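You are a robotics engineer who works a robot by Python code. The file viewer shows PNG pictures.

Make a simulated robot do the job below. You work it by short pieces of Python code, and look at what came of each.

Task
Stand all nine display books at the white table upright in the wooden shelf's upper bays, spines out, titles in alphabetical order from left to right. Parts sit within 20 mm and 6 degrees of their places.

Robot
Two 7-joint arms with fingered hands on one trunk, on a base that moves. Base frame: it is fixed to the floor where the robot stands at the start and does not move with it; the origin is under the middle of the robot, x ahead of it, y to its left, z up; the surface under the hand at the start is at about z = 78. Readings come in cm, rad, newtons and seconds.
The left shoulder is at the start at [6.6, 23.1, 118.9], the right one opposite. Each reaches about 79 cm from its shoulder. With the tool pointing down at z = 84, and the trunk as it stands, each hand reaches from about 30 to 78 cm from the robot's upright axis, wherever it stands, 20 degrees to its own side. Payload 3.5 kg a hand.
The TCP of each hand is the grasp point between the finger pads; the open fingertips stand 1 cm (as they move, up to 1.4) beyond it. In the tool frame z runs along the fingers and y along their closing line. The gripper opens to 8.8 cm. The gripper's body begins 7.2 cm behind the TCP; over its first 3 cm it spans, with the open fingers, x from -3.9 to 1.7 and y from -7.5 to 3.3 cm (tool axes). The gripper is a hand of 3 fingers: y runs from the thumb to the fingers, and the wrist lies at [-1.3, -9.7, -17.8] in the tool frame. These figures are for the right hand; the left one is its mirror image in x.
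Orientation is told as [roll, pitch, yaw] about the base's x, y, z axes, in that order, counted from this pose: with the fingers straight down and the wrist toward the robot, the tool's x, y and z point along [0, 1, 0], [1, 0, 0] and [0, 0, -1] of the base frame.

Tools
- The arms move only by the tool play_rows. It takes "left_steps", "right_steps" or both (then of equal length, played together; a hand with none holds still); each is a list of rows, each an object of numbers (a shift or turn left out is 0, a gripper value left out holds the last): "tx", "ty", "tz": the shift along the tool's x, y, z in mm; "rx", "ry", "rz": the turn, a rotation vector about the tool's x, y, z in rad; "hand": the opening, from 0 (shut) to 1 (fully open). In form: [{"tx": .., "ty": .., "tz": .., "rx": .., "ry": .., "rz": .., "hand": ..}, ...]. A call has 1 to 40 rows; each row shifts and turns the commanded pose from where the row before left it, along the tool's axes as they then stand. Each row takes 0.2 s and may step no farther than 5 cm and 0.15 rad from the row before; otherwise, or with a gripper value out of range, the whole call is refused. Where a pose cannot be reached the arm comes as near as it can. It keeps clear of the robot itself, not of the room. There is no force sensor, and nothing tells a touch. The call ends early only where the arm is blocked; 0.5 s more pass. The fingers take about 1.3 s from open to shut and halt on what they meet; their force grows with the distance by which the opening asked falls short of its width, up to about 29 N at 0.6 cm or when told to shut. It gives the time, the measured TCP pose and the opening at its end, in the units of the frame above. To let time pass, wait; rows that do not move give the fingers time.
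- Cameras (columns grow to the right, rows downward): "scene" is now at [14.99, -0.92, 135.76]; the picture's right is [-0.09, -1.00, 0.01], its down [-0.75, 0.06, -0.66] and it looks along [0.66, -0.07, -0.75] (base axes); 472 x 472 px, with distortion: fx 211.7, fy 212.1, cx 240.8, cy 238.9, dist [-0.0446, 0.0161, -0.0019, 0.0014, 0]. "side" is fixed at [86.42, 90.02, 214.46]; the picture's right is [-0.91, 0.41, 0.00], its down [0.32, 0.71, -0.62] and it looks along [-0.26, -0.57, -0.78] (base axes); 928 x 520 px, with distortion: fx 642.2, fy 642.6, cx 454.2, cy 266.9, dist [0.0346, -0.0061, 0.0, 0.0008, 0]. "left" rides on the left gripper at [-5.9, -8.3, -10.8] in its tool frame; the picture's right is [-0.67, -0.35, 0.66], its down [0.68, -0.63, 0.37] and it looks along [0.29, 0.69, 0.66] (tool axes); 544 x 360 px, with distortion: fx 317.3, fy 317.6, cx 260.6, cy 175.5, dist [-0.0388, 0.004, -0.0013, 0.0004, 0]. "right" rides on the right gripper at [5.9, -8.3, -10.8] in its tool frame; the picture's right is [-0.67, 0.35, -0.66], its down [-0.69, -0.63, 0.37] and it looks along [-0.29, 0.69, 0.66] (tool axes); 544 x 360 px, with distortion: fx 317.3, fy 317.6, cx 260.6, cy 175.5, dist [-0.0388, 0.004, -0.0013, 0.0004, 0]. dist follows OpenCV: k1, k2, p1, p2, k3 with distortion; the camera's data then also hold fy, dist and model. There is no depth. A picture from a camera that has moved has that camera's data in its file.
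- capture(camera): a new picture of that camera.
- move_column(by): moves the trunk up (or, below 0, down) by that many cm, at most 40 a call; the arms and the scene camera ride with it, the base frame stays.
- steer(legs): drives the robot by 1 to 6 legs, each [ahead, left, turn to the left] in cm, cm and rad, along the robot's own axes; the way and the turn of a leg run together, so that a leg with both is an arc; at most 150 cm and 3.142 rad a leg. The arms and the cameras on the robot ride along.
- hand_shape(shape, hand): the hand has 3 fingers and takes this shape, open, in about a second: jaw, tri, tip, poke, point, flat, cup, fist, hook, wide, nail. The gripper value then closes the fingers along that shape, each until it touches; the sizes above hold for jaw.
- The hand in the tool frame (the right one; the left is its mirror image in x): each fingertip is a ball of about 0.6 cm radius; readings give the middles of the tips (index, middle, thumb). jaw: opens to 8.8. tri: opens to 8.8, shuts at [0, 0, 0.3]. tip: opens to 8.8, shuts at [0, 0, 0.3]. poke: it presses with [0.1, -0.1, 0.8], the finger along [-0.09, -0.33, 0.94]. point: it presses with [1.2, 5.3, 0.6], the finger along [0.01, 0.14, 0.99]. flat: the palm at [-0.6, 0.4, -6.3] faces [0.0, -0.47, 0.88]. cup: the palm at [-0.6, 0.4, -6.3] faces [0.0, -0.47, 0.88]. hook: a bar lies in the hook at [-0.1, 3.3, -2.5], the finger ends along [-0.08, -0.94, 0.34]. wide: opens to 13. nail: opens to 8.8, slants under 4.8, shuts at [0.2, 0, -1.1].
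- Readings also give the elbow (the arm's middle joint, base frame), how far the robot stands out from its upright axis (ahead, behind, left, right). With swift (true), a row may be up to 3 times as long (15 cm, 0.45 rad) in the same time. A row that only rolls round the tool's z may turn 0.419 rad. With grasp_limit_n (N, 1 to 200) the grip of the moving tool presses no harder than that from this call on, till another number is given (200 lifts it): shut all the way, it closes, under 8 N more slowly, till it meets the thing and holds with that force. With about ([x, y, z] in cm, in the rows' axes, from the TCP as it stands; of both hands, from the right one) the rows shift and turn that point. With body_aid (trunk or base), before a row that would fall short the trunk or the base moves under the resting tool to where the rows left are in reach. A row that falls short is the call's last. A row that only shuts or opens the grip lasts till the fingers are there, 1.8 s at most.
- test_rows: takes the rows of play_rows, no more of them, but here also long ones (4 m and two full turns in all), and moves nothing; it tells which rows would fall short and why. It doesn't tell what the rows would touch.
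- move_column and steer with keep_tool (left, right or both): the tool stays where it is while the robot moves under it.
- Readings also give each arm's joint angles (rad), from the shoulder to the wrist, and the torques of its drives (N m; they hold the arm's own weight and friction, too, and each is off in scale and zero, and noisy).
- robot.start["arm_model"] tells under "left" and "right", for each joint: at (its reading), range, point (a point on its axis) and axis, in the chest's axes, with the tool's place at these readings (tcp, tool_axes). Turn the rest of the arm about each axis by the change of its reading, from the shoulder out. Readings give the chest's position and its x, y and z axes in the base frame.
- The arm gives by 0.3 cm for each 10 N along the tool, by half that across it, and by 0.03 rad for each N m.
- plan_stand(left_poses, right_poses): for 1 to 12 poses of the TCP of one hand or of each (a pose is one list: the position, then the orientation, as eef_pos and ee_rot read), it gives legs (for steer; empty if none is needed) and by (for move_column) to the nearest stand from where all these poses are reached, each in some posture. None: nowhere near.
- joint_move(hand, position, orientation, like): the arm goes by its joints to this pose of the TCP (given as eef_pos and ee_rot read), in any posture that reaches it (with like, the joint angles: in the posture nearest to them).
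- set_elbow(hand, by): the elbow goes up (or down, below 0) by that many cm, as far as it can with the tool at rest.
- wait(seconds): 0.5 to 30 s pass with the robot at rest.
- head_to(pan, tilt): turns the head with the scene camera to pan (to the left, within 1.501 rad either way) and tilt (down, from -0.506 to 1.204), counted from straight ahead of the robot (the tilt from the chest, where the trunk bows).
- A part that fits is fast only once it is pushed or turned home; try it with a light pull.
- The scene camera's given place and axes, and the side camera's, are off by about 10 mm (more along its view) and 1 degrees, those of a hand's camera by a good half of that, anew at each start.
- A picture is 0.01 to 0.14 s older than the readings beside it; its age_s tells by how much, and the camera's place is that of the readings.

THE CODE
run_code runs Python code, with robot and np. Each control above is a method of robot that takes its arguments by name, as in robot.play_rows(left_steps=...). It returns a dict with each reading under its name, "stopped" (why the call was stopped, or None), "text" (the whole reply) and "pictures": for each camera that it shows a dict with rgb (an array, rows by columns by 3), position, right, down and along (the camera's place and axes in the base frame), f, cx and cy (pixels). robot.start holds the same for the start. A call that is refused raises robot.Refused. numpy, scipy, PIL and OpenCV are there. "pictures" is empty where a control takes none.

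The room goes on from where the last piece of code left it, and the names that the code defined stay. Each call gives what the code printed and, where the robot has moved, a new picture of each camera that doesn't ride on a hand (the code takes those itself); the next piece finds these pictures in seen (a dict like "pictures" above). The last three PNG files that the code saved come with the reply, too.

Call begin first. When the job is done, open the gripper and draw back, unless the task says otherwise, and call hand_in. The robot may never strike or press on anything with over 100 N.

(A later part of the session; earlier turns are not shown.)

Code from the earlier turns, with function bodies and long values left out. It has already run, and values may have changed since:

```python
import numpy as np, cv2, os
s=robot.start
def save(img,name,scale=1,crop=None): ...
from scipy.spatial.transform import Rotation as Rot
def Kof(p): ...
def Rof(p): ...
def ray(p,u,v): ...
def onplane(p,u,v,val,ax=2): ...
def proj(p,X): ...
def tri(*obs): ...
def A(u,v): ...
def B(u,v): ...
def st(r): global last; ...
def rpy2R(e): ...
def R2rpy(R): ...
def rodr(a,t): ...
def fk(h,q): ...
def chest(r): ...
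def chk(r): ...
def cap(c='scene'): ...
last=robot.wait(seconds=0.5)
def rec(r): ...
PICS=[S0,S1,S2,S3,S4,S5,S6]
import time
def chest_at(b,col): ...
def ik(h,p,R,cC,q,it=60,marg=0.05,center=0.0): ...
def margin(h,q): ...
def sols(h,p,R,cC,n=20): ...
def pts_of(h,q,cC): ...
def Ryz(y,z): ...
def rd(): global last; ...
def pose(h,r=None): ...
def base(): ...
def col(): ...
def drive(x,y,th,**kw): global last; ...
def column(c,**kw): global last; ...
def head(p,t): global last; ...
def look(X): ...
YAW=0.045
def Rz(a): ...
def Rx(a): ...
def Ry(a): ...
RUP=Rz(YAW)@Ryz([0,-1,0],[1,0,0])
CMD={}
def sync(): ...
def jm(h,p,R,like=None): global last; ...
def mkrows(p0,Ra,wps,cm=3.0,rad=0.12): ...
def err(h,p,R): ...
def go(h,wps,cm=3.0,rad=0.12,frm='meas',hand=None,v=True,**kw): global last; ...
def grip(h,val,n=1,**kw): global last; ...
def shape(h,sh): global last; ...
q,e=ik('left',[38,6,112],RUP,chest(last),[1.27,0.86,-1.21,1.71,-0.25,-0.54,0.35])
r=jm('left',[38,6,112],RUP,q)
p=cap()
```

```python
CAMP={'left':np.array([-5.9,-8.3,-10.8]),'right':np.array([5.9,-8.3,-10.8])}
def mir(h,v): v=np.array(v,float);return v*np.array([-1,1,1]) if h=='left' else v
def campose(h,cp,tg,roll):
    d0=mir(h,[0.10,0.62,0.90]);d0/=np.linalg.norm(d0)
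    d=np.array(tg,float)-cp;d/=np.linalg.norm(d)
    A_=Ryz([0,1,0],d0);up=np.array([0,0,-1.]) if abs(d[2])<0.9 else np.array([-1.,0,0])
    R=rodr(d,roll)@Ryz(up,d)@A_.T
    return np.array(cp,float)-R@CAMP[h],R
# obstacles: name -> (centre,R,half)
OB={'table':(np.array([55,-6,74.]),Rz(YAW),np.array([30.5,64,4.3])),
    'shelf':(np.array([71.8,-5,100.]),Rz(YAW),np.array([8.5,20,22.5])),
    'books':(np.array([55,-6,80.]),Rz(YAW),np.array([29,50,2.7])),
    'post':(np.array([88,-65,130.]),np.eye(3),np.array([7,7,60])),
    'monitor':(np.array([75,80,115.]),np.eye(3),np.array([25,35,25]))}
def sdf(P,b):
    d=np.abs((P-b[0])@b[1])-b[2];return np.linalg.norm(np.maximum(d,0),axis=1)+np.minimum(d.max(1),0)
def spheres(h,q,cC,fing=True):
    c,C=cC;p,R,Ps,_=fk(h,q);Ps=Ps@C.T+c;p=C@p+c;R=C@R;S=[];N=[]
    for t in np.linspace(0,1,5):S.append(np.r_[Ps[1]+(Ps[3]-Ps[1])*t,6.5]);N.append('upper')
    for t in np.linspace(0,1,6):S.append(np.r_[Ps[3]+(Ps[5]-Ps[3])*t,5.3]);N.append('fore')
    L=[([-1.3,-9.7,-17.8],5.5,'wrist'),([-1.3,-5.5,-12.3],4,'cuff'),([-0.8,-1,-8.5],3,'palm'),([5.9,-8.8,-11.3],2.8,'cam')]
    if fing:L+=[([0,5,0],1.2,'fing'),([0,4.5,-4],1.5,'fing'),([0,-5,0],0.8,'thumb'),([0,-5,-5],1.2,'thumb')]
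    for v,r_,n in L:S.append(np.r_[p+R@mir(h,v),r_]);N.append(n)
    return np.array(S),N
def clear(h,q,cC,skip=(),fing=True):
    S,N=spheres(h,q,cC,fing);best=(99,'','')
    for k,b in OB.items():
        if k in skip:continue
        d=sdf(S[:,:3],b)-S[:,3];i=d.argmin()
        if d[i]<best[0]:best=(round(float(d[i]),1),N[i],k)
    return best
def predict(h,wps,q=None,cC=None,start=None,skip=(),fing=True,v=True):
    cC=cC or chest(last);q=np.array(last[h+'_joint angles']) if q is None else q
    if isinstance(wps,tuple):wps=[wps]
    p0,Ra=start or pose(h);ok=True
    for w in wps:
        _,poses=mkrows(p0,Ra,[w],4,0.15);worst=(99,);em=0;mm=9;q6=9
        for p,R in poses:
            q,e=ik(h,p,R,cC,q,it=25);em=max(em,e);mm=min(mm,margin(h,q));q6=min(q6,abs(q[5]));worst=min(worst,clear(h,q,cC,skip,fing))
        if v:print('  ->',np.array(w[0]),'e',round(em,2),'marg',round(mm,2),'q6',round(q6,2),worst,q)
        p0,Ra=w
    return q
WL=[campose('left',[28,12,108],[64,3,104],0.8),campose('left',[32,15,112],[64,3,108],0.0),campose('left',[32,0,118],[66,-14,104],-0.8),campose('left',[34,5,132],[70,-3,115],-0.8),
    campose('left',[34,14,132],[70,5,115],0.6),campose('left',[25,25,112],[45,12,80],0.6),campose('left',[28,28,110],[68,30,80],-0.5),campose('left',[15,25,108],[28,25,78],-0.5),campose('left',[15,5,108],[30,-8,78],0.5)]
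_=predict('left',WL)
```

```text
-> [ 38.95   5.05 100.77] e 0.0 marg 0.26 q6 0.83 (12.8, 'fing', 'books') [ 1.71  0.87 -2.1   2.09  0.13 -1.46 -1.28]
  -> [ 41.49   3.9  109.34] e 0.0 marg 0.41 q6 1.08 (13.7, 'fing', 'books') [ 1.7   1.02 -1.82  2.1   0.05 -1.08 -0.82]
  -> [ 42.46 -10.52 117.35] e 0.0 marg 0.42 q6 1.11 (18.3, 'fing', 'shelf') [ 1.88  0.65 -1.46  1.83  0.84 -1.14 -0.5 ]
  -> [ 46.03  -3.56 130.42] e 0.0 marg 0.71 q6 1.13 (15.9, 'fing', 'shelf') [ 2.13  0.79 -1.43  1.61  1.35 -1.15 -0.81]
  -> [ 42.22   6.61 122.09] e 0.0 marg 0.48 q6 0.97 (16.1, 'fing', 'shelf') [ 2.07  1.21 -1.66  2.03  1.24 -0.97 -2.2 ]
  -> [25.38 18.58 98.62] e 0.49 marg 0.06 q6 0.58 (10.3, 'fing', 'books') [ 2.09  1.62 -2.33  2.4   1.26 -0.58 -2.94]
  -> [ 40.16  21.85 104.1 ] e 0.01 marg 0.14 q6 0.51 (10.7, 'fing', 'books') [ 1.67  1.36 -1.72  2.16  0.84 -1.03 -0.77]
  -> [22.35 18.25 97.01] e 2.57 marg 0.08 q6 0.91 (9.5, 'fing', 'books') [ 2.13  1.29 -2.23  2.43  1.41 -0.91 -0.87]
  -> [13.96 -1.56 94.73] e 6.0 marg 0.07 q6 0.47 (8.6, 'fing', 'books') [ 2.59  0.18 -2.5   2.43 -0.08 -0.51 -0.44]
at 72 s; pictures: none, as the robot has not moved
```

```python
LP=[s['pictures']['left'],cap('left')];RP=[s['pictures']['right'],cap('right')]
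WL=WL[:5]+[campose('left',[30,25,112],[48,12,80],0.3),campose('left',[34,30,106],[68,30,80],-0.5),campose('left',[26,20,110],[40,-10,78],0.2)]
_=predict('left',WL)
for w in WL[:7]:
    go('left',w,cm=4);LP.append(cap('left'))
def sheet(ps,name,nc=3,scale=1):
    ims=[p['rgb'] if isinstance(p,dict) else p for p in ps]
    while len(ims)%nc:ims.append(np.zeros_like(ims[0]))
    save(np.vstack([np.hstack(ims[i:i+nc]) for i in range(0,len(ims),nc)]),name,scale)
sheet(LP,'a.png')
```

```text
-> [ 38.95   5.05 100.77] e 0.0 marg 0.26 q6 0.83 (12.8, 'fing', 'books') [ 1.71  0.87 -2.1   2.09  0.13 -1.46 -1.28]
  -> [ 41.49   3.9  109.34] e 0.0 marg 0.41 q6 1.08 (13.7, 'fing', 'books') [ 1.7   1.02 -1.82  2.1   0.05 -1.08 -0.82]
  -> [ 42.46 -10.52 117.35] e 0.0 marg 0.42 q6 1.11 (18.3, 'fing', 'shelf') [ 1.88  0.65 -1.46  1.83  0.84 -1.14 -0.5 ]
  -> [ 46.03  -3.56 130.42] e 0.0 marg 0.71 q6 1.13 (15.9, 'fing', 'shelf') [ 2.13  0.79 -1.43  1.61  1.35 -1.15 -0.81]
  -> [ 42.22   6.61 122.09] e 0.0 marg 0.48 q6 0.97 (16.1, 'fing', 'shelf') [ 2.07  1.21 -1.66  2.03  1.24 -0.97 -2.2 ]
  -> [30.14 17.   99.5 ] e 0.0 marg 0.06 q6 0.69 (11.0, 'fing', 'books') [ 1.8   1.54 -1.91  2.23  1.65 -0.69 -2.94]
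  -> [45.77 23.25 99.98] e 0.01 marg 0.21 q6 0.55 (10.9, 'fing', 'books') [ 1.4   1.25 -1.49  1.89  0.82 -0.86 -1.07]
  -> [23.15 10.29 99.14] e 0.02 marg 0.05 q6 0.03 (10.4, 'fing', 'books') [ 2.17  1.37 -2.51  2.3  -0.38  0.16 -1.6 ]
left at [ 38.93   5.08 100.92] err [-0.02  0.03  0.15] [ 0.21 -0.01  0.13] gap 5.31 q [ 1.68  0.89 -2.06  2.11  0.12 -1.46 -1.32] col 25.0
left at [ 41.41   4.11 109.31] err [-0.08  0.21 -0.03] [ 0.02  0.06 -0.24] gap 5.31 q [ 1.67  1.03 -1.78  2.12  0.05 -1.07 -0.85] col 25.0
left at [ 42.45 -10.85 117.34] err [-0.01 -0.33 -0.01] [-0.21  0.08  0.08] gap 5.31 q [ 1.86  0.64 -1.43  1.84  0.84 -1.18 -0.51] col 25.0
left at [ 45.91  -3.32 130.76] err [-0.12  0.24  0.34] [ 0.16 -0.24  0.1 ] gap 5.31 q [ 2.09  0.79 -1.39  1.64  1.33 -1.19 -0.8 ] col 25.0
left at [ 42.14   6.56 121.85] err [-0.08 -0.05 -0.24] [-0.19  0.09 -0.27] gap 5.31 q [ 2.    1.22 -1.59  2.04  1.22 -1.   -2.2 ] col 25.4
left at [30.11 16.81 99.58] err [-0.03 -0.19  0.08] [-0.02 -0.36  0.46] gap 5.31 q [ 1.71  1.53 -1.82  2.23  1.61 -0.71 -2.9 ] col 25.4
left at [46.13 23.38 99.82] err [ 0.36  0.13 -0.16] [0.05 0.51 0.12] gap 5.31 q [ 1.34  1.25 -1.41  1.88  0.85 -0.88 -1.12] col 25.0
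at 91 s; pictures: scene, side, a.png
```

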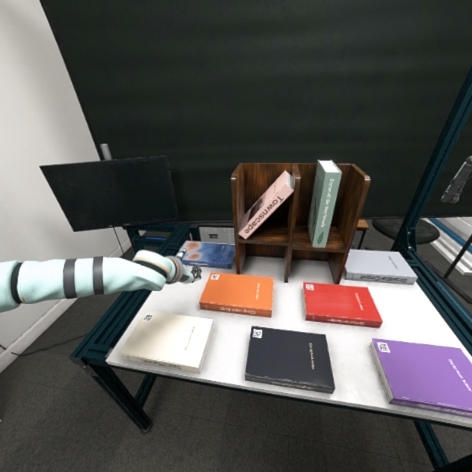

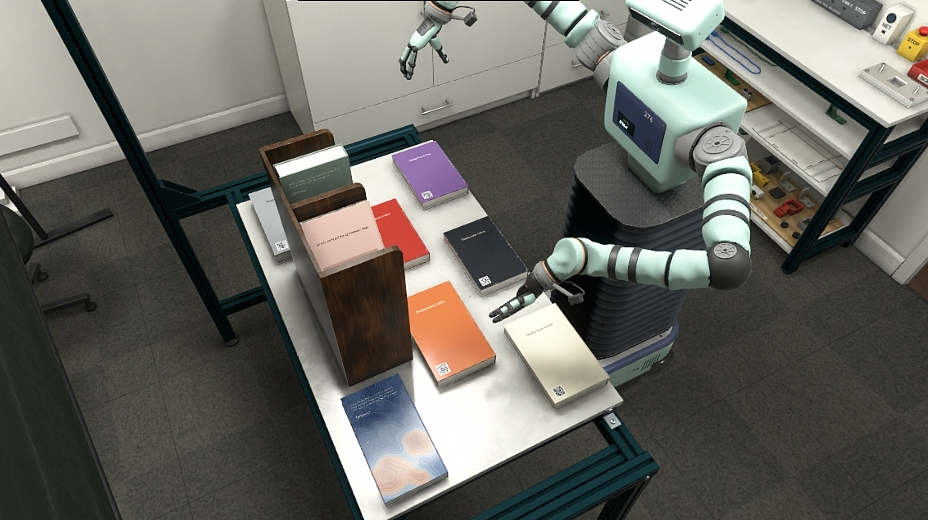

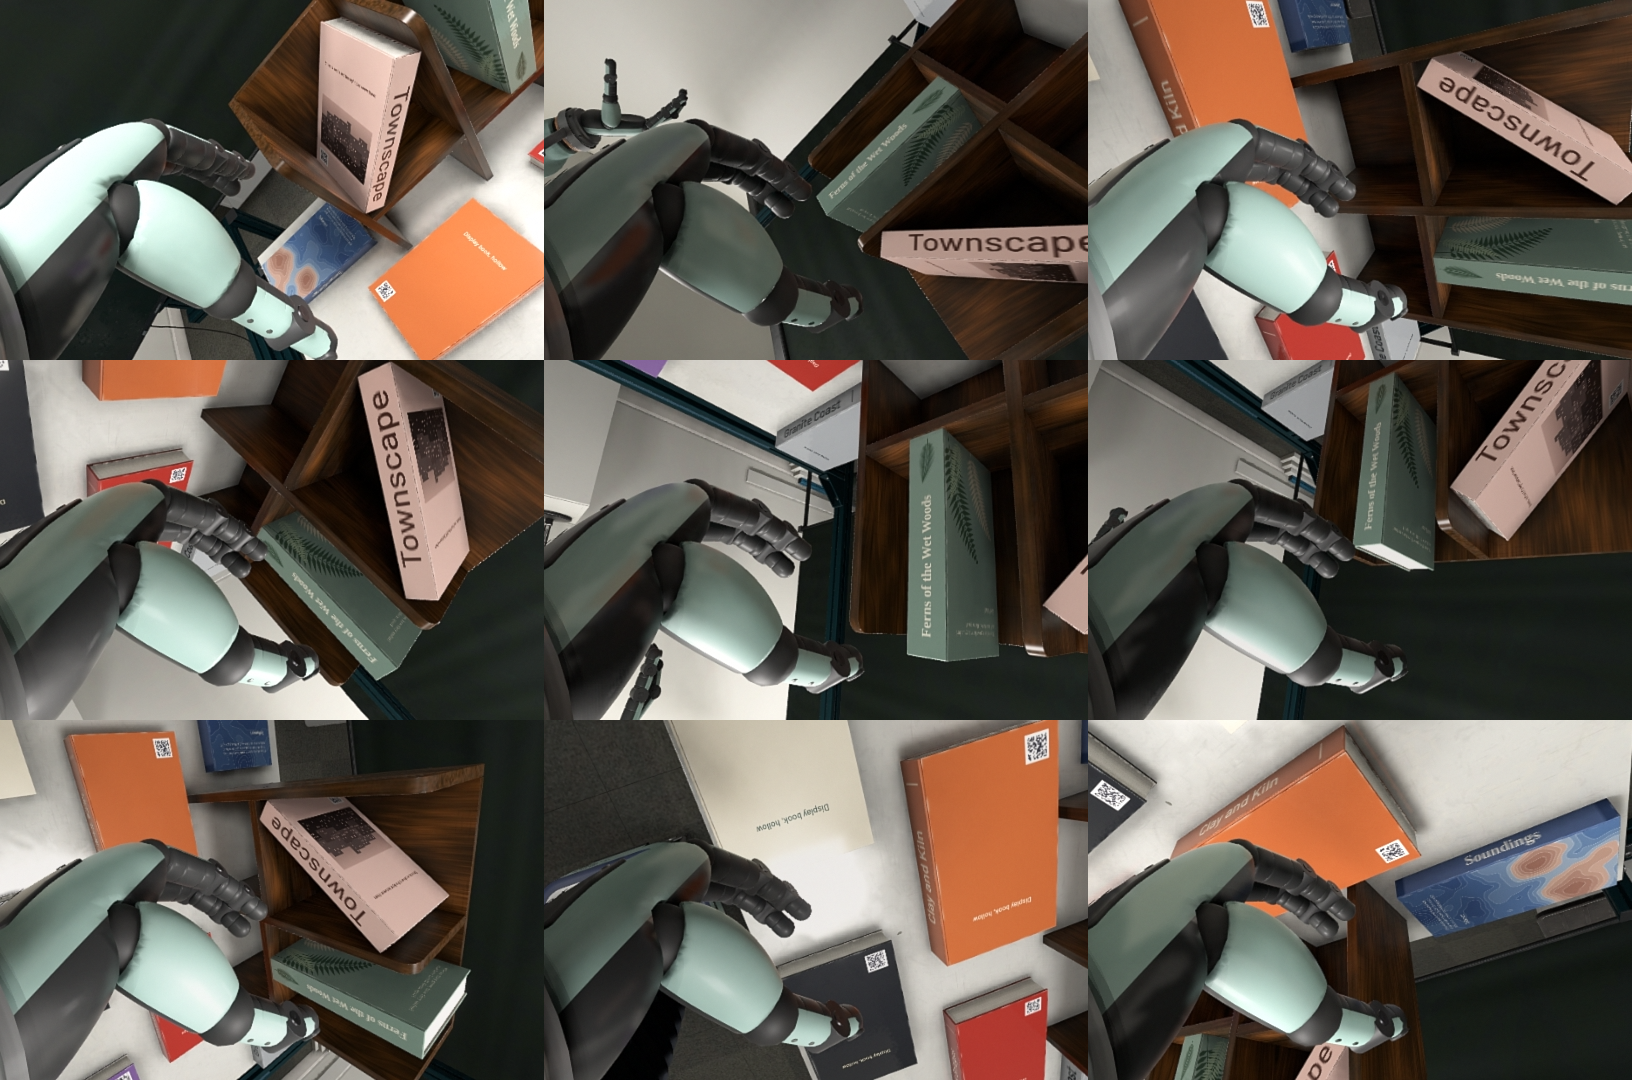

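```python
go('left',([36,24,112],RUP),cm=4)
WR=[campose('right',[28,-22,108],[64,-13,104],-0.8),campose('right',[32,-25,112],[64,-13,108],0.0),campose('right',[32,-10,118],[66,4,104],0.8),campose('right',[36,-15,135],[70,-7,115],0.8),
    campose('right',[36,-22,135],[70,-15,115],-0.6),campose('right',[30,-35,112],[48,-22,80],-0.3),campose('right',[34,-40,106],[68,-38,80],0.5),campose('right',[22,-30,112],[35,-42,78],0.6)]
cC=chest(last)
ss=sols('right',*WR[3],cC,14)
for q in ss:print(q,margin('right',q),pts_of('right',q,cC)[3])
q=[x for x in ss if x[5]>0][0]
_=predict('right',[WR[i] for i in (4,2,1,0,5,6,7)],q=q,start=WR[3])
```

```text
left at [ 35.68  24.08 112.  ] err [-0.32  0.08  0.  ] [-0.11 -0.13 -0.41] gap 5.31 q [ 0.27  1.44 -0.2   2.18  0.32 -0.08 -0.42] col 25.0
[ 1.9   0.75 -1.03  1.5   1.45 -1.49 -0.98] 1.0119042876204518 [ 19.88 -34.39 129.71]
[ 2.14  0.84 -1.41  1.51 -2.26  1.21  1.52] 0.5997742475978862 [ 16.94 -34.91 135.43]
[ 1.56 -0.13  0.22  1.48  2.28  2.16  0.08] 0.2677393610592024 [ 18.95 -14.98 114.41]
  -> [ 43.58 -15.16 124.23] e 0.0 marg 0.55 q6 1.05 (15.2, 'fing', 'shelf') [ 2.22  1.22 -1.75  1.96 -2.21  1.05  0.33]
  -> [ 42.46   0.52 117.35] e 1.53 marg 0.08 q6 0.93 (18.1, 'fing', 'shelf') [ 2.24  0.71 -1.88  1.87 -2.78  0.98  2.41]
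  -> [ 41.49 -13.9  109.34] e 6.46 marg 0.08 q6 0.79 (16.0, 'fore', 'books') [ 0.42  0.33 -0.11  2.08 -2.78  1.03 -0.4 ]
  -> [ 38.95 -15.05 100.77] e 5.24 marg 0.08 q6 0.74 (11.3, 'wrist', 'books') [ 0.2   0.13 -0.06  2.01 -2.78  0.74 -1.38]
  -> [ 30.14 -27.    99.5 ] e 5.26 marg 0.08 q6 0.98 (10.9, 'fing', 'books') [ 0.74  1.56 -0.7   2.28 -2.03  1.09 -0.29]
  -> [ 45.36 -32.57  99.99] e 0.0 marg 0.08 q6 0.98 (10.9, 'fing', 'books') [ 0.81  1.22 -0.76  1.96 -2.79  1.08  1.16]
  -> [ 32.78 -31.14 101.86] e 0.01 marg 0.05 q6 1.15 (11.8, 'fing', 'books') [ 1.4   1.21 -1.19  2.14 -2.68  2.    1.86]
at 93 s; pictures: scene, side
```

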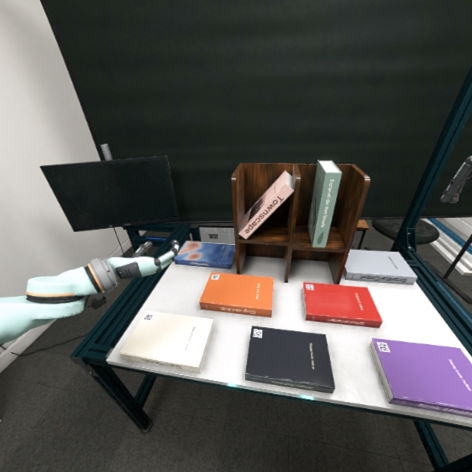

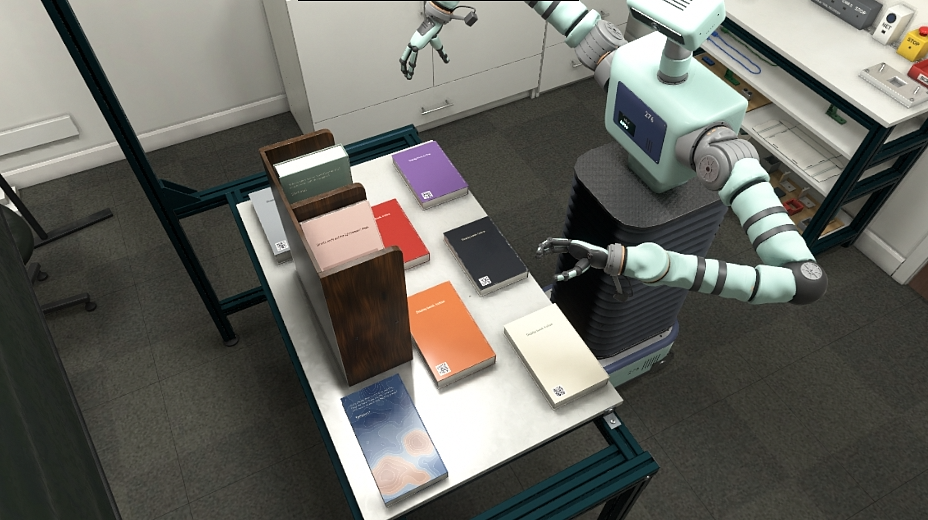

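```python
q=ss[0]
seq=[WR[i] for i in (4,2,1,0,5,6,7)]
_=predict('right',seq,q=q,start=WR[3])
p,R=WR[3];jm('right',p+np.array([-6,0,0]),R,q);st(last)
def go(h,wps,cm=3.0,rad=0.12,frm='cmd',hand=None,v=True,**kw):
    global last
    if isinstance(wps,tuple):wps=[wps]
    p0,Ra=pose(h) if frm=='meas' else CMD[h]
    rows,poses=mkrows(p0,Ra,wps,cm,rad)
    if hand is not None: rows[0]['hand']=float(hand)
    for i in range(0,len(rows),40):
        last=robot.play_rows(**{h+'_steps':rows[i:i+40]},**kw)
        if last['stopped']:
            print('STOPPED',last['stopped']);CMD[h]=pose(h);raise RuntimeError('stopped')
    CMD[h]=poses[-1];e=err(h,*poses[-1])
    if v:print(h,'at',pose(h)[0],'err',e[0],np.degrees(e[1]),'gap',last[h+'_finger_gap'],'q',np.array(last[h+'_joint angles']),'col',col())
    return last
grip('right',0.6)
go('right',WR[3],cm=4);RP.append(cap('right'))
for w in seq:
    go('right',w,cm=4);RP.append(cap('right'))
sheet(RP[1:],'a.png')
```

```text
-> [ 43.58 -15.16 124.23] e 0.0 marg 0.56 q6 1.48 (15.2, 'fing', 'shelf') [ 1.7   1.16 -1.07  1.95  1.52 -1.48 -2.28]
  -> [ 42.46   0.52 117.35] e 0.0 marg 0.54 q6 1.4 (18.1, 'fing', 'shelf') [ 1.48  0.6  -1.    1.88  0.85 -1.46 -0.78]
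  -> [ 41.49 -13.9  109.34] e 0.0 marg 0.35 q6 1.06 (18.8, 'fing', 'shelf') [ 1.22  1.11 -1.28  2.17  0.16 -1.06 -1.26]
  -> [ 38.95 -15.05 100.77] e 0.0 marg 0.34 q6 1.11 (12.8, 'fing', 'books') [ 1.24  1.06 -1.58  2.16  0.06 -1.38 -1.71]
  -> [ 30.14 -27.    99.5 ] e 0.02 marg 0.12 q6 0.67 (11.0, 'fing', 'books') [ 1.82  1.66 -1.97  2.29  1.59 -0.68 -2.89]
  -> [ 45.36 -32.57  99.99] e 0.01 marg 0.24 q6 0.53 (10.9, 'fing', 'books') [ 1.41  1.39 -1.55  1.98  0.74 -0.8  -1.01]
  -> [ 32.78 -31.14 101.86] e 0.0 marg 0.36 q6 0.99 (11.8, 'fing', 'books') [ 1.71  1.25 -1.57  2.14  1.74 -1.72 -0.  ]
t 97.2 stop None base [-15.51, -5.34, 0.04] trunk [-25.0, 20.5]
  left [35.67, 24.17, 111.97] [1.574, 0.001, -1.531] gap 5.31 q [ 0.27  1.43 -0.21  2.18  0.31 -0.08 -0.43] el [-6.91, 48.36, 112.91]
  right [41.84, -6.29, 132.37] [-1.567, 0.896, 1.475] gap 8.78 q [ 1.96  0.85 -1.07  1.76  1.54 -1.6  -0.75] el [18.56, -36.84, 131.94]
right gap 4.84 [ 0.48  3.08  0.24 -0.89  3.06  0.32  0.02 -2.86  0.34] None
right at [ 47.91  -6.58 131.99] err [ 0.18 -0.24 -0.24] [-0.01 -0.14 -0.4 ] gap 5.29 q [ 1.91  0.77 -1.06  1.52  1.45 -1.48 -0.96] col 25.0
right at [ 43.57 -15.26 123.92] err [-0.01 -0.1  -0.31] [0.09 0.02 0.07] gap 5.29 q [ 1.71  1.18 -1.1   1.97  1.51 -1.46 -2.27] col 25.0
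right at [ 42.5    0.66 117.14] err [ 0.04  0.14 -0.21] [ 0.22 -0.39 -0.26] gap 5.3 q [ 1.48  0.6  -1.01  1.9   0.83 -1.47 -0.76] col 25.0
right at [ 41.4  -13.91 109.18] err [-0.09 -0.01 -0.16] [-0.1  -0.1  -0.31] gap 5.3 q [ 1.23  1.11 -1.3   2.18  0.15 -1.09 -1.24] col 25.0
right at [ 38.76 -15.05 100.7 ] err [-0.19 -0.   -0.07] [ 0.12 -0.31 -0.15] gap 5.3 q [ 1.25  1.05 -1.6   2.17  0.06 -1.42 -1.69] col 25.0
right at [ 30.14 -26.92  99.34] err [-0.    0.08 -0.16] [-0.04 -0.15 -0.5 ] gap 5.3 q [ 1.78  1.67 -1.93  2.31  1.56 -0.7  -2.85] col 25.0
right at [ 45.43 -32.72  99.75] err [ 0.07 -0.15 -0.24] [ 0.29 -0.16 -0.2 ] gap 5.3 q [ 1.37  1.39 -1.51  1.99  0.74 -0.81 -1.01] col 25.0
right at [ 32.74 -30.95 101.83] err [-0.04  0.19 -0.03] [-0.03 -0.07 -0.1 ] gap 5.3 q [ 1.68  1.24 -1.55  2.15  1.73 -1.75  0.02] col 25.0
at 117 s; pictures: scene, side, a.png
```

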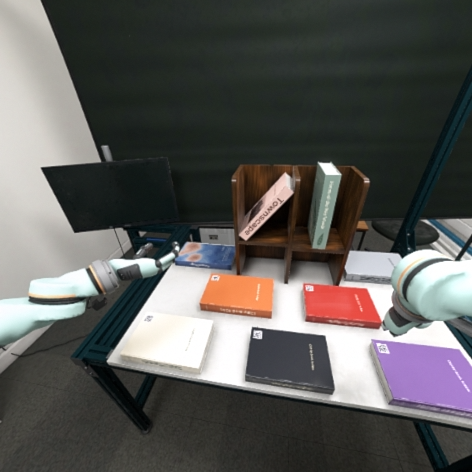

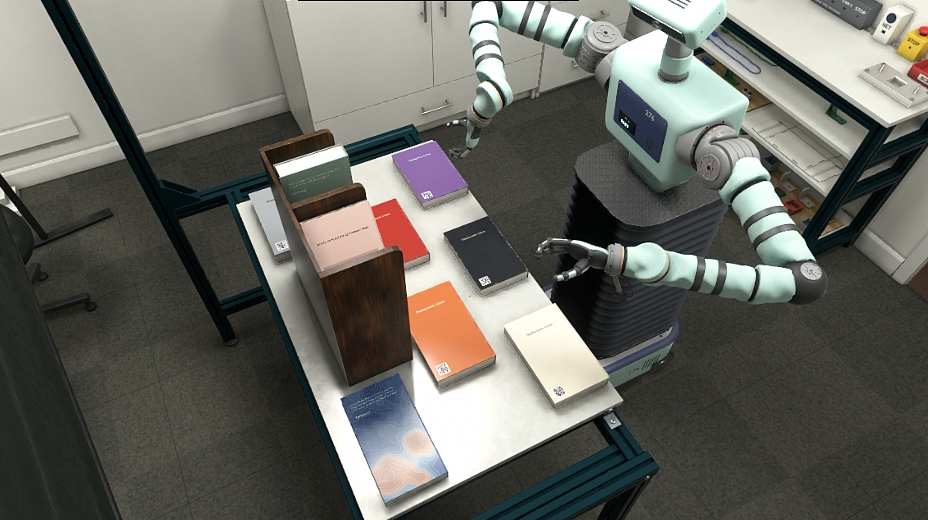

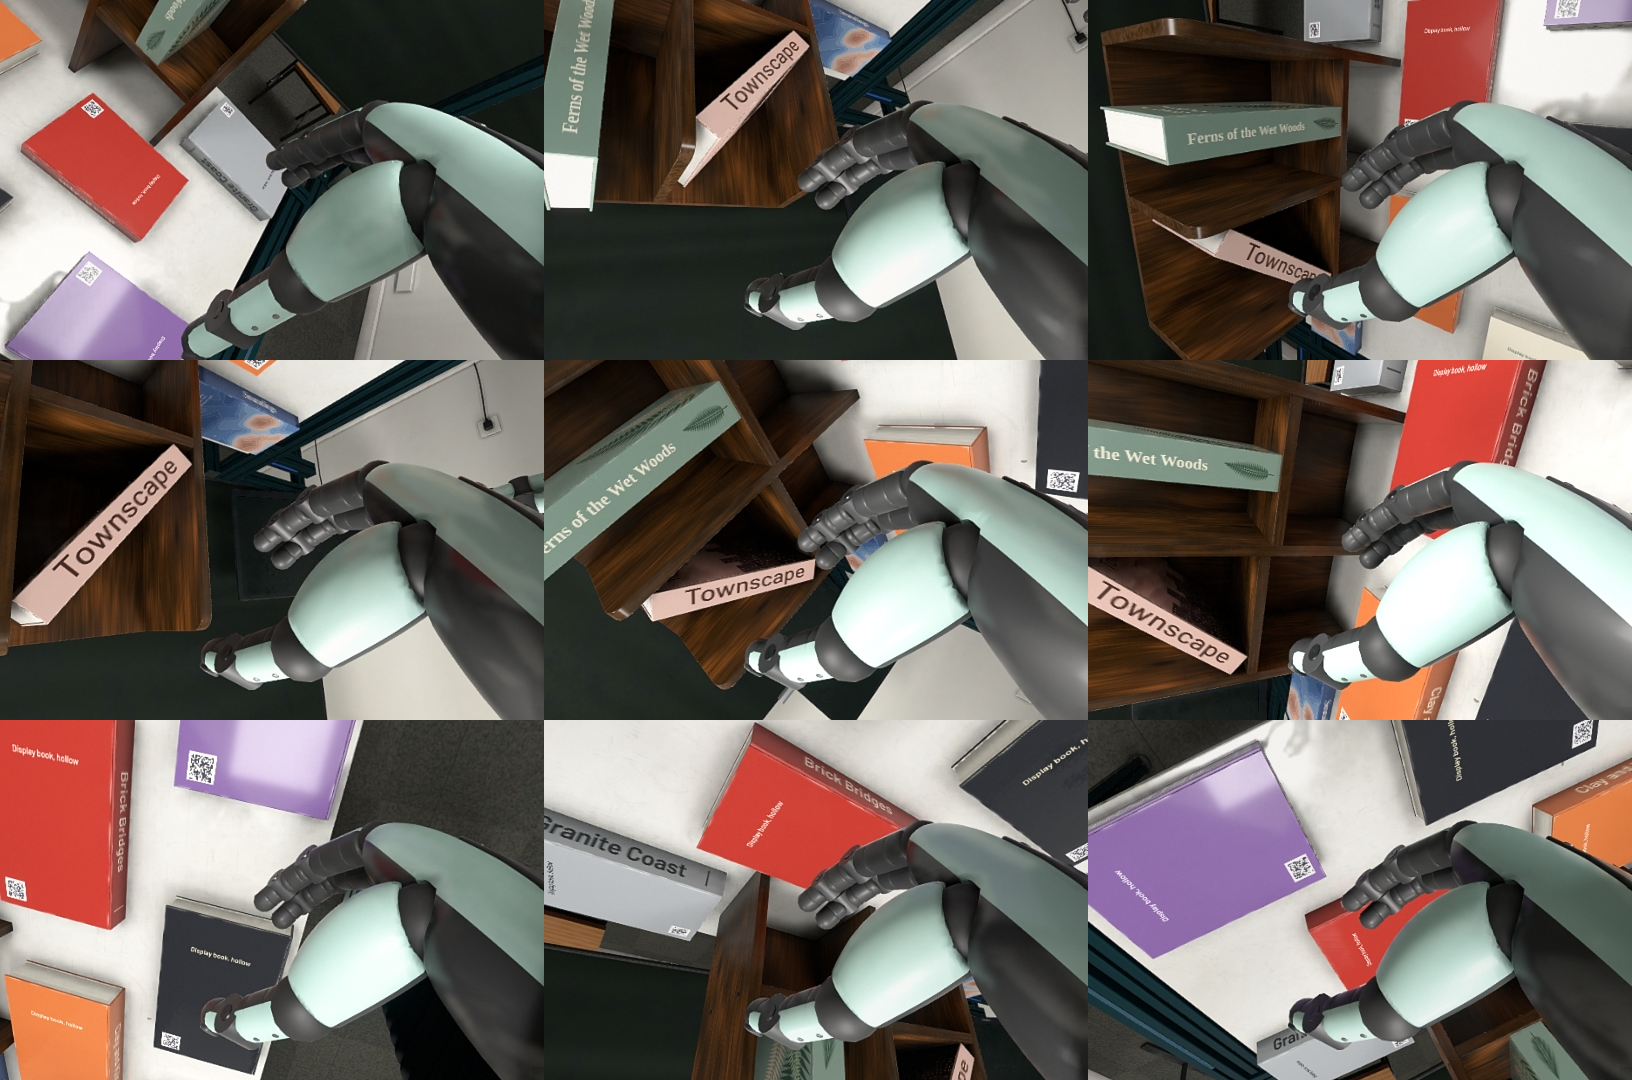

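```python
from scipy.optimize import least_squares
from scipy.sparse import lil_matrix
DS=cap('side')
for p in PICS:p['cam']='scene'
for p in LP:p['cam']='left'
for p in RP:p['cam']='right'
DS['cam']='side'
ALL=PICS+LP+RP+[DS]
def handmask(cam):
    m=np.ones((360,544),np.uint8)*255
    poly=np.array([[0,190],[80,130],[140,112],[170,112],[235,128],[275,170],[275,225],[255,228],[262,265],[320,275],[345,330],[345,360],[0,360]])
    if cam=='right':poly=np.array([[544,160],[450,112],[380,95],[350,100],[280,130],[248,175],[255,205],[285,215],[278,255],[195,280],[175,340],[175,360],[544,360]])
    cv2.fillPoly(m,[poly],0);return m
HM={c:handmask(c) for c in('left','right')}
sift=cv2.SIFT_create(contrastThreshold=0.015,enable_precise_upscale=True) if True else None
def undist(p,uv): return cv2.undistortPointsIter(np.array(uv,float).reshape(-1,1,2),Kof(p),np.array(p['dist'],float),None,None,(3,30,1e-9))[:,0]
FE=[]
for p in ALL:
    g=cv2.cvtColor(p['rgb'],cv2.COLOR_RGB2GRAY);g=(255*(g/255.)**0.6).astype(np.uint8)
    k,d=sift.detectAndCompute(g,HM.get(p['cam']))
    uv=np.array([x.pt for x in k]);d=np.sqrt(d/(d.sum(1,keepdims=True)+1e-9))
    n=undist(p,uv);D=np.c_[n,np.ones(len(n))]@Rof(p);D/=np.linalg.norm(D,axis=1)[:,None]
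    FE.append((uv,d.astype(np.float32),n,D,np.array([x.size for x in k])))
print([len(f[0]) for f in FE])
MT=[]
for i in range(len(ALL)):
    for j in range(i+1,len(ALL)):
        a,b=FE[i],FE[j];Sm=a[1]@b[1].T
        j1=Sm.argmax(1);i1=Sm.argmax(0);srt=np.partition(Sm,-2,axis=1)
        d1=np.sqrt(np.maximum(2-2*srt[:,-1],0));d2=np.sqrt(np.maximum(2-2*srt[:,-2],0))
        ok=(i1[j1]==np.arange(len(j1)))&(d1<0.8*d2)&(d1<0.5)
        ia=np.where(ok)[0];ib=j1[ok]
        if len(ia)==0:continue
        oa,ob=np.array(ALL[i]['position']),np.array(ALL[j]['position']);Da,Db=a[3][ia],b[3][ib];w=ob-oa
        cc=(Da*Db).sum(1);ta=((Da@w)-cc*(Db@w))/(1-cc**2+1e-9);tb=(cc*(Da@w)-(Db@w))/(1-cc**2+1e-9)
        if np.linalg.norm(w)<3: good=cc>np.cos(0.04)
        else:
            gap=np.linalg.norm(oa+Da*ta[:,None]-ob-Db*tb[:,None],axis=1);good=(ta>15)&(tb>15)&(ta<300)&(gap<1.2+0.025*np.maximum(ta,tb))
        MT+=[(i,x,j,y) for x,y in zip(ia[good],ib[good])]
print(len(MT))
par={}
def find(x):
    while par.setdefault(x,x)!=x: par[x]=par[par[x]];x=par[x]
    return x
for i,x,j,y in MT: par[find((i,x))]=find((j,y))
TK={}
for k in list(par):TK.setdefault(find(k),[]).append(k)
TK=[t for t in TK.values() if len(set(i for i,_ in t))==len(t) and len(t)>=3]
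print(len(TK),np.bincount([i for t in TK for i,_ in t]))
```

```text
[1060, 1035, 1068, 1017, 945, 940, 958, 1195, 1043, 1030, 1003, 922, 945, 944, 1096, 768, 1057, 911, 917, 943, 832, 1074, 984, 1159, 516, 514, 627, 591, 493, 508, 539, 270, 341, 467, 335, 435, 462, 441, 452, 486, 360, 271, 256, 1874]
27948
1504 [310 304 344 199 152 159 198 305 325 355 302 276 194 206 281 171 353 258 253 252 215 237 244 362  86  92 109 105  78 117 131  31  37  58  58  96  84
 113  75  97  41  31  31  17]
at 117 s; pictures: none, as the robot has not moved
```

```python
import scipy.sparse as sp, scipy.sparse.linalg as spl
CAMS=['scene','left','right','side']
def orth(R): U,_,Vt=np.linalg.svd(R);return U@Vt
def skew(v):
    Z=np.zeros(len(v));return np.stack([np.stack([Z,-v[:,2],v[:,1]],1),np.stack([v[:,2],Z,-v[:,0]],1),np.stack([-v[:,1],v[:,0],Z],1)],1)
def campar(p,m,d):
    Rn=orth(Rof(p));t=m[:3]+d[:3];Rc=Rot.from_rotvec(m[3:]+d[3:]).as_matrix().T@Rn
    return np.array(p['position'])+Rn.T@t,Rc
def ba(TK,sig_t=0.1,sig_r=0.003,iters=14):
    oi=np.array([i for t in TK for i,_ in t]);op=np.array([k for k,t in enumerate(TK) for _ in t]);on=np.array([FE[i][2][x] for t in TK for i,x in t])
    sz=np.array([FE[i][4][x] for t in TK for i,x in t]);ff=np.array([ALL[i]['f'] for i in oi])/np.sqrt(0.3**2+(0.08*sz)**2)
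    oc=np.array([CAMS.index(ALL[i]['cam']) for i in oi]);NP=len(ALL)
    X=np.array([tri(*[(ALL[i],*FE[i][0][x]) for i,x in t])[0] for t in TK]);M=np.zeros((4,6));Dp=np.zeros((NP,6))
    for it in range(iters):
        cp=[campar(p,M[CAMS.index(p['cam'])],Dp[i]) for i,p in enumerate(ALL)];O=np.array([c[0] for c in cp])[oi];R=np.array([c[1] for c in cp])[oi]
        Xc=np.einsum('nij,nj->ni',R,X[op]-O);z=np.maximum(Xc[:,2],5);res=(Xc[:,:2]/z[:,None]-on)*ff[:,None]
        Jp=np.zeros((len(z),2,3));Jp[:,0,0]=Jp[:,1,1]=1/z;Jp[:,:,2]=-Xc[:,:2]/z[:,None]**2;Jp*=ff[:,None,None]
        JX=Jp@R;Jc=np.concatenate([-Jp,Jp@skew(Xc)],2)
        c=max(1.5,20*0.6**it);rn=np.linalg.norm(res,axis=1);w=1/np.sqrt(1+(rn/c)**2)*(Xc[:,2]>5)
        n=len(z);rows=np.arange(2*n).reshape(n,2,1)
        def blk(J,c0): k=J.shape[2];return (J*w[:,None,None]).ravel(),np.broadcast_to(rows,J.shape).ravel(),np.broadcast_to(c0[:,None,None]+np.arange(k),J.shape).ravel()
        bs=[blk(Jc,oc*6),blk(Jc,24+oi*6),blk(JX,24+NP*6+op*3)];NT=24+NP*6+len(X)*3
        J=sp.csr_matrix((np.concatenate([b[0] for b in bs]),(np.concatenate([b[1] for b in bs]),np.concatenate([b[2] for b in bs]))),shape=(2*n,NT))
        pw=np.r_[np.tile([1/1.]*3+[1/0.017]*3,4),np.tile([1/sig_t]*3+[1/sig_r]*3,NP),np.zeros(len(X)*3)]**2
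        x0=np.r_[M.ravel(),Dp.ravel(),np.zeros(len(X)*3)]
        H=(J.T@J+sp.diags(pw+1e-4)).tocsc();dx=-spl.spsolve(H,J.T@(res*w[:,None]).ravel()+pw*x0)
        M+=dx[:24].reshape(4,6);Dp+=dx[24:24+NP*6].reshape(NP,6);X+=dx[24+NP*6:].reshape(-1,3)
    print('med',np.median(rn),'inl',(rn<3).mean())
    return M,Dp,X
t0=time.time();M,Dp,XB=ba(TK);print(time.time()-t0)
print(M[:,:3],np.degrees(M[:,3:]))
print(np.c_[Dp[:,:3],np.degrees(Dp[:,3:])])
```

```text
med 0.8707749445178323 inl 0.7774476879359339
34.738834381103516
[[ 0.08  0.38  0.89]
 [-0.08 -0.29 -0.52]
 [-0.01  0.12  0.15]
 [-0.33 -0.13 -0.38]] [[-0.21 -0.26  0.67]
 [ 0.01  0.05  0.17]
 [-0.31  0.57  0.14]
 [-0.15  0.04  0.18]]
[[-0.06 -0.01  0.05  0.01  0.02 -0.  ]
 [-0.02  0.06 -0.    0.04 -0.   -0.  ]
 [-0.02 -0.08  0.05 -0.08  0.02 -0.  ]
 [-0.02  0.01 -0.02  0.01  0.03  0.  ]
 [-0.07 -0.02  0.01  0.05  0.09 -0.  ]
 [-0.02 -0.04 -0.05 -0.03 -0.04  0.01]
 [-0.06 -0.08  0.02 -0.04  0.03 -0.04]
 [-0.01  0.01 -0.03  0.02  0.01  0.  ]
 [-0.    0.02 -0.04  0.02 -0.   -0.02]
 [ 0.01  0.01 -0.01 -0.03  0.01  0.02]
 [ 0.03  0.02  0.01 -0.03 -0.01 -0.  ]
 [ 0.01  0.06  0.02 -0.   -0.    0.01]
 [ 0.05  0.06 -0.05  0.04 -0.02 -0.  ]
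 [ 0.05  0.06 -0.06  0.07 -0.02 -0.  ]
 [-0.05 -0.    0.    0.01  0.05  0.01]
 [-0.02 -0.01 -0.06  0.05  0.01 -0.  ]
 [ 0.04 -0.04  0.05 -0.01  0.    0.02]
 [-0.01 -0.01  0.06 -0.03 -0.01 -0.03]
 [ 0.08 -0.03 -0.04  0.03 -0.05  0.  ]
 [ 0.04  0.03  0.01 -0.02 -0.02 -0.  ]
 [ 0.03  0.01  0.01 -0.05 -0.05  0.03]
 [-0.03  0.08  0.07  0.04 -0.01  0.02]
 [ 0.01 -0.07  0.02 -0.08 -0.01  0.01]
 [ 0.03 -0.04  0.    0.   -0.03  0.  ]
 [ 0.06 -0.07 -0.05  0.02  0.01 -0.  ]
 [-0.01  0.07 -0.03 -0.    0.1   0.05]
 [ 0.06 -0.01  0.07  0.04  0.01  0.09]
 [-0.05 -0.03  0.03  0.06 -0.02 -0.13]
 [-0.09 -0.03  0.04  0.02  0.05  0.04]
 [ 0.03  0.03 -0.03 -0.15  0.01 -0.04]
 [ 0.   -0.03 -0.01  0.03  0.   -0.01]
 [ 0.    0.   -0.01  0.06 -0.06  0.05]
 [-0.    0.06 -0.02 -0.07 -0.1  -0.04]
 [-0.08  0.04 -0.1  -0.01  0.06 -0.07]
 [ 0.01  0.02  0.01 -0.12 -0.1  -0.02]
 [-0.07  0.05  0.06  0.11  0.    0.07]
 [ 0.04  0.04 -0.02  0.01  0.04  0.1 ]
 [-0.05  0.02  0.01 -0.04  0.04  0.  ]
 [ 0.09 -0.01  0.1  -0.02 -0.07  0.02]
 [ 0.06 -0.07  0.08  0.11  0.09 -0.  ]
 [ 0.01 -0.09 -0.06  0.07  0.03 -0.03]
 [ 0.01  0.06 -0.03 -0.04 -0.03  0.04]
 [-0.03 -0.07 -0.06 -0.07 -0.04 -0.11]
 [-0.   -0.   -0.   -0.    0.    0.01]]
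at 117 s; pictures: none, as the robot has not moved
```

```python
MOUNT={c:M[i].copy() for i,c in enumerate(CAMS)}
MOUNT['side']=M[3]+Dp[-1]
def fix(p,cam,d=np.zeros(6)):
    o,R=campar(p,MOUNT[cam],d);q=dict(p);q.update(position=o,right=R[0],down=R[1],along=R[2],cam=cam,raw=p);return q
FX=[fix(p,p['cam'],Dp[i] if p['cam']!='side' else np.zeros(6)) for i,p in enumerate(ALL)]
def shot(c='scene'): return fix(cap(c),c)
P=dict(tx=24.6,ty=-7,tyaw=0.045,tz=78,tw=101,td=60,tt=1.8,
  sx=64.2,sy=-5.2,syaw=0.045,sd=16,sw=39.5,sb=1.5,sm=1.5,sf=97.3,sft=1.5,stop=121,sbk=0.6,sfs=0.0,sdy=0.0)
# flat books: centre x,y,yaw,W,H,T
FB=dict(cream=(31.8,27.2,14.9,23.3,3.3),black=(33.5,-8,14,21.8,3.0),purple=(35,-42.4,14.4,22.4,3.7),orange=(53.6,11,15.2,24.5,4.2),red=(55,-23.6,14.4,22.6,3.9),blue=(74.6,31,14.6,24.5,2.9),grey=(76.5,-39,14.6,23,4.3))
for k,(x,y,W,H,T) in FB.items():P.update({k+'.x':x,k+'.y':y,k+'.yaw':0.045,k+'.W':W,k+'.H':H,k+'.T':T})
P.update({'green.x':71.9,'green.y':-15,'green.yaw':0.045,'green.W':15,'green.H':25,'green.T':4.3,'green.roll':0,'green.z':110})
P.update({'pink.x':71.5,'pink.y':3.6,'pink.yaw':0.045,'pink.W':14.4,'pink.H':24,'pink.T':3.3,'pink.roll':0.62,'pink.z':108})
STATE={k:'flat' for k in FB};STATE.update(green='up',pink='free')
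# book frame: x spine->fore edge, y thickness, z height
def bookbox(k,P,state=None):
    g=lambda n,d=0:P.get(k+'.'+n,d);state=state or STATE[k];hf=np.array([g('W'),g('T'),g('H')])/2
    if state=='flat':return np.array([g('x'),g('y'),P['tz']+hf[1]]),Rz(g('yaw'))@Rx(np.pi/2),hf
    if state=='up':return np.array([g('x'),g('y'),P['sf']+hf[2]]),Rz(g('yaw')),hf
    return np.array([g('x'),g('y'),g('z')]),Rz(g('yaw'))@Ry(g('pitch'))@Rx(g('roll')),hf
def boxes(P):
    B_={};Rt=Rz(P['tyaw']);B_['table']=(np.array([P['tx'],P['ty'],P['tz']])+Rt@[P['td']/2,0,-P['tt']/2],Rt,np.array([P['td'],P['tw'],P['tt']])/2)
    Rs=Rz(P['syaw']);o=np.array([P['sx'],P['sy'],0])
    def bx(x0,x1,y0,y1,z0,z1):return o+Rs@[(x0+x1)/2,(y0+y1)/2,(z0+z1)/2],Rs,np.array([x1-x0,y1-y0,z1-z0])/2
    w=P['sw']/2;b=P['sb'];m=P['sm']/2;d=P['sd'];dy=P['sdy']
    B_['sL']=bx(0,d,w-b,w,P['tz'],P['stop']);B_['sR']=bx(0,d,-w,-w+b,P['tz'],P['stop']);B_['sM']=bx(0,d-P['sbk'],dy-m,dy+m,P['tz'],P['stop'])
    B_['sB']=bx(d-P['sbk'],d,-w+b,w-b,P['tz'],P['stop'])
    B_['sF1']=bx(P['sfs'],d-P['sbk'],dy+m,w-b,P['sf']-P['sft'],P['sf']);B_['sF2']=bx(P['sfs'],d-P['sbk'],-w+b,dy-m,P['sf']-P['sft'],P['sf'])
    for k in STATE:
        if STATE[k]!='gone':B_[k]=bookbox(k,P)
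    return B_
def edgepts(hf,step=1.0,trim=0.7):
    U=[];Dd=[]
    for a in range(3):
        n=max(1,int((2*hf[a]-2*trim)/step)+1);ts=np.linspace(-1+trim/hf[a],1-trim/hf[a],n) if n>1 else np.zeros(1)
        for s1 in(-1,1):
            for s2 in(-1,1):
                u=np.zeros((n,3));u[:,a]=ts;u[:,(a+1)%3]=s1;u[:,(a+2)%3]=s2;U.append(u);Dd.append(np.full(n,a))
    return np.vstack(U),np.concatenate(Dd)
def occluded(o,X,B_,eps=0.12):
    occ=np.zeros(len(X),bool)
    for c,R,hf in B_.values():
        oo=(o-c)@R;dd=(X-o)@R;h=np.maximum(hf-eps,0.02)
        with np.errstate(all='ignore'):t1=(-h-oo)/dd;t2=(h-oo)/dd
        tn=np.minimum(t1,t2).max(1);tf=np.maximum(t1,t2).min(1);occ|=(tn<tf)&(tn<1)&(tf>0)
    return occ
def fproj(p,X):
    Xc=(X-p['position'])@Rof(p).T;z=np.maximum(Xc[:,2],1e-3);x=Xc[:,0]/z;y=Xc[:,1]/z;r2=x*x+y*y;k1,k2,p1,p2,_=p['dist'];g=1+k1*r2+k2*r2*r2
    return np.c_[p['f']*(x*g+2*p1*x*y+p2*(r2+2*x*x))+p['cx'],p['fy']*(y*g+p1*(r2+2*y*y)+2*p2*x*y)+p['cy']]
def visible(p,B_,k,step=1.0):
    c,R,hf=B_[k];U,Dd=edgepts(hf,step);X=c+(U*hf)@R.T;uv=fproj(p,X);h,w=p['rgb'].shape[:2]
    ok=((X-p['position'])@p['along']>5)&(uv[:,0]>3)&(uv[:,0]<w-4)&(uv[:,1]>3)&(uv[:,1]<h-4)
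    ok[ok]&=~occluded(p['position'],X[ok],B_)
    m=p.get('mask',HM.get(p['cam']))
    if m is not None:ok[ok]&=m[uv[ok,1].astype(int),uv[ok,0].astype(int)]>0
    return U[ok],Dd[ok],X[ok],uv[ok]
def overlay(p,P,scale=2,crop=None,keys=None,step=0.5,gamma=0.7):
    B_=boxes(P);im=cv2.resize((255*(p['rgb']/255.)**gamma).astype(np.uint8),None,fx=scale,fy=scale,interpolation=cv2.INTER_CUBIC)
    for k in (keys or B_):
        for u,v in visible(p,B_,k,step)[3]:
            cv2.circle(im,(int(round((u+.5)*scale-.5)),int(round((v+.5)*scale-.5))),1,(0,255,0) if k in STATE else (0,255,255),-1)
    if crop is not None:x0,y0,x1,y1=[int(c*scale) for c in crop];im=im[y0:y1,x0:x1]
    return im
save(overlay(FX[0],P,3,(20,60,472,420),step=1),'a.png')
sheet([overlay(FX[i],P,1.6,step=1) for i in(26,30,37,39)],'b.png',2)
save(overlay(FX[-1],P,3,(220,110,680,520),step=1),'c.png')
```

```text
at 117 s; pictures: a.png, b.png, c.png
```

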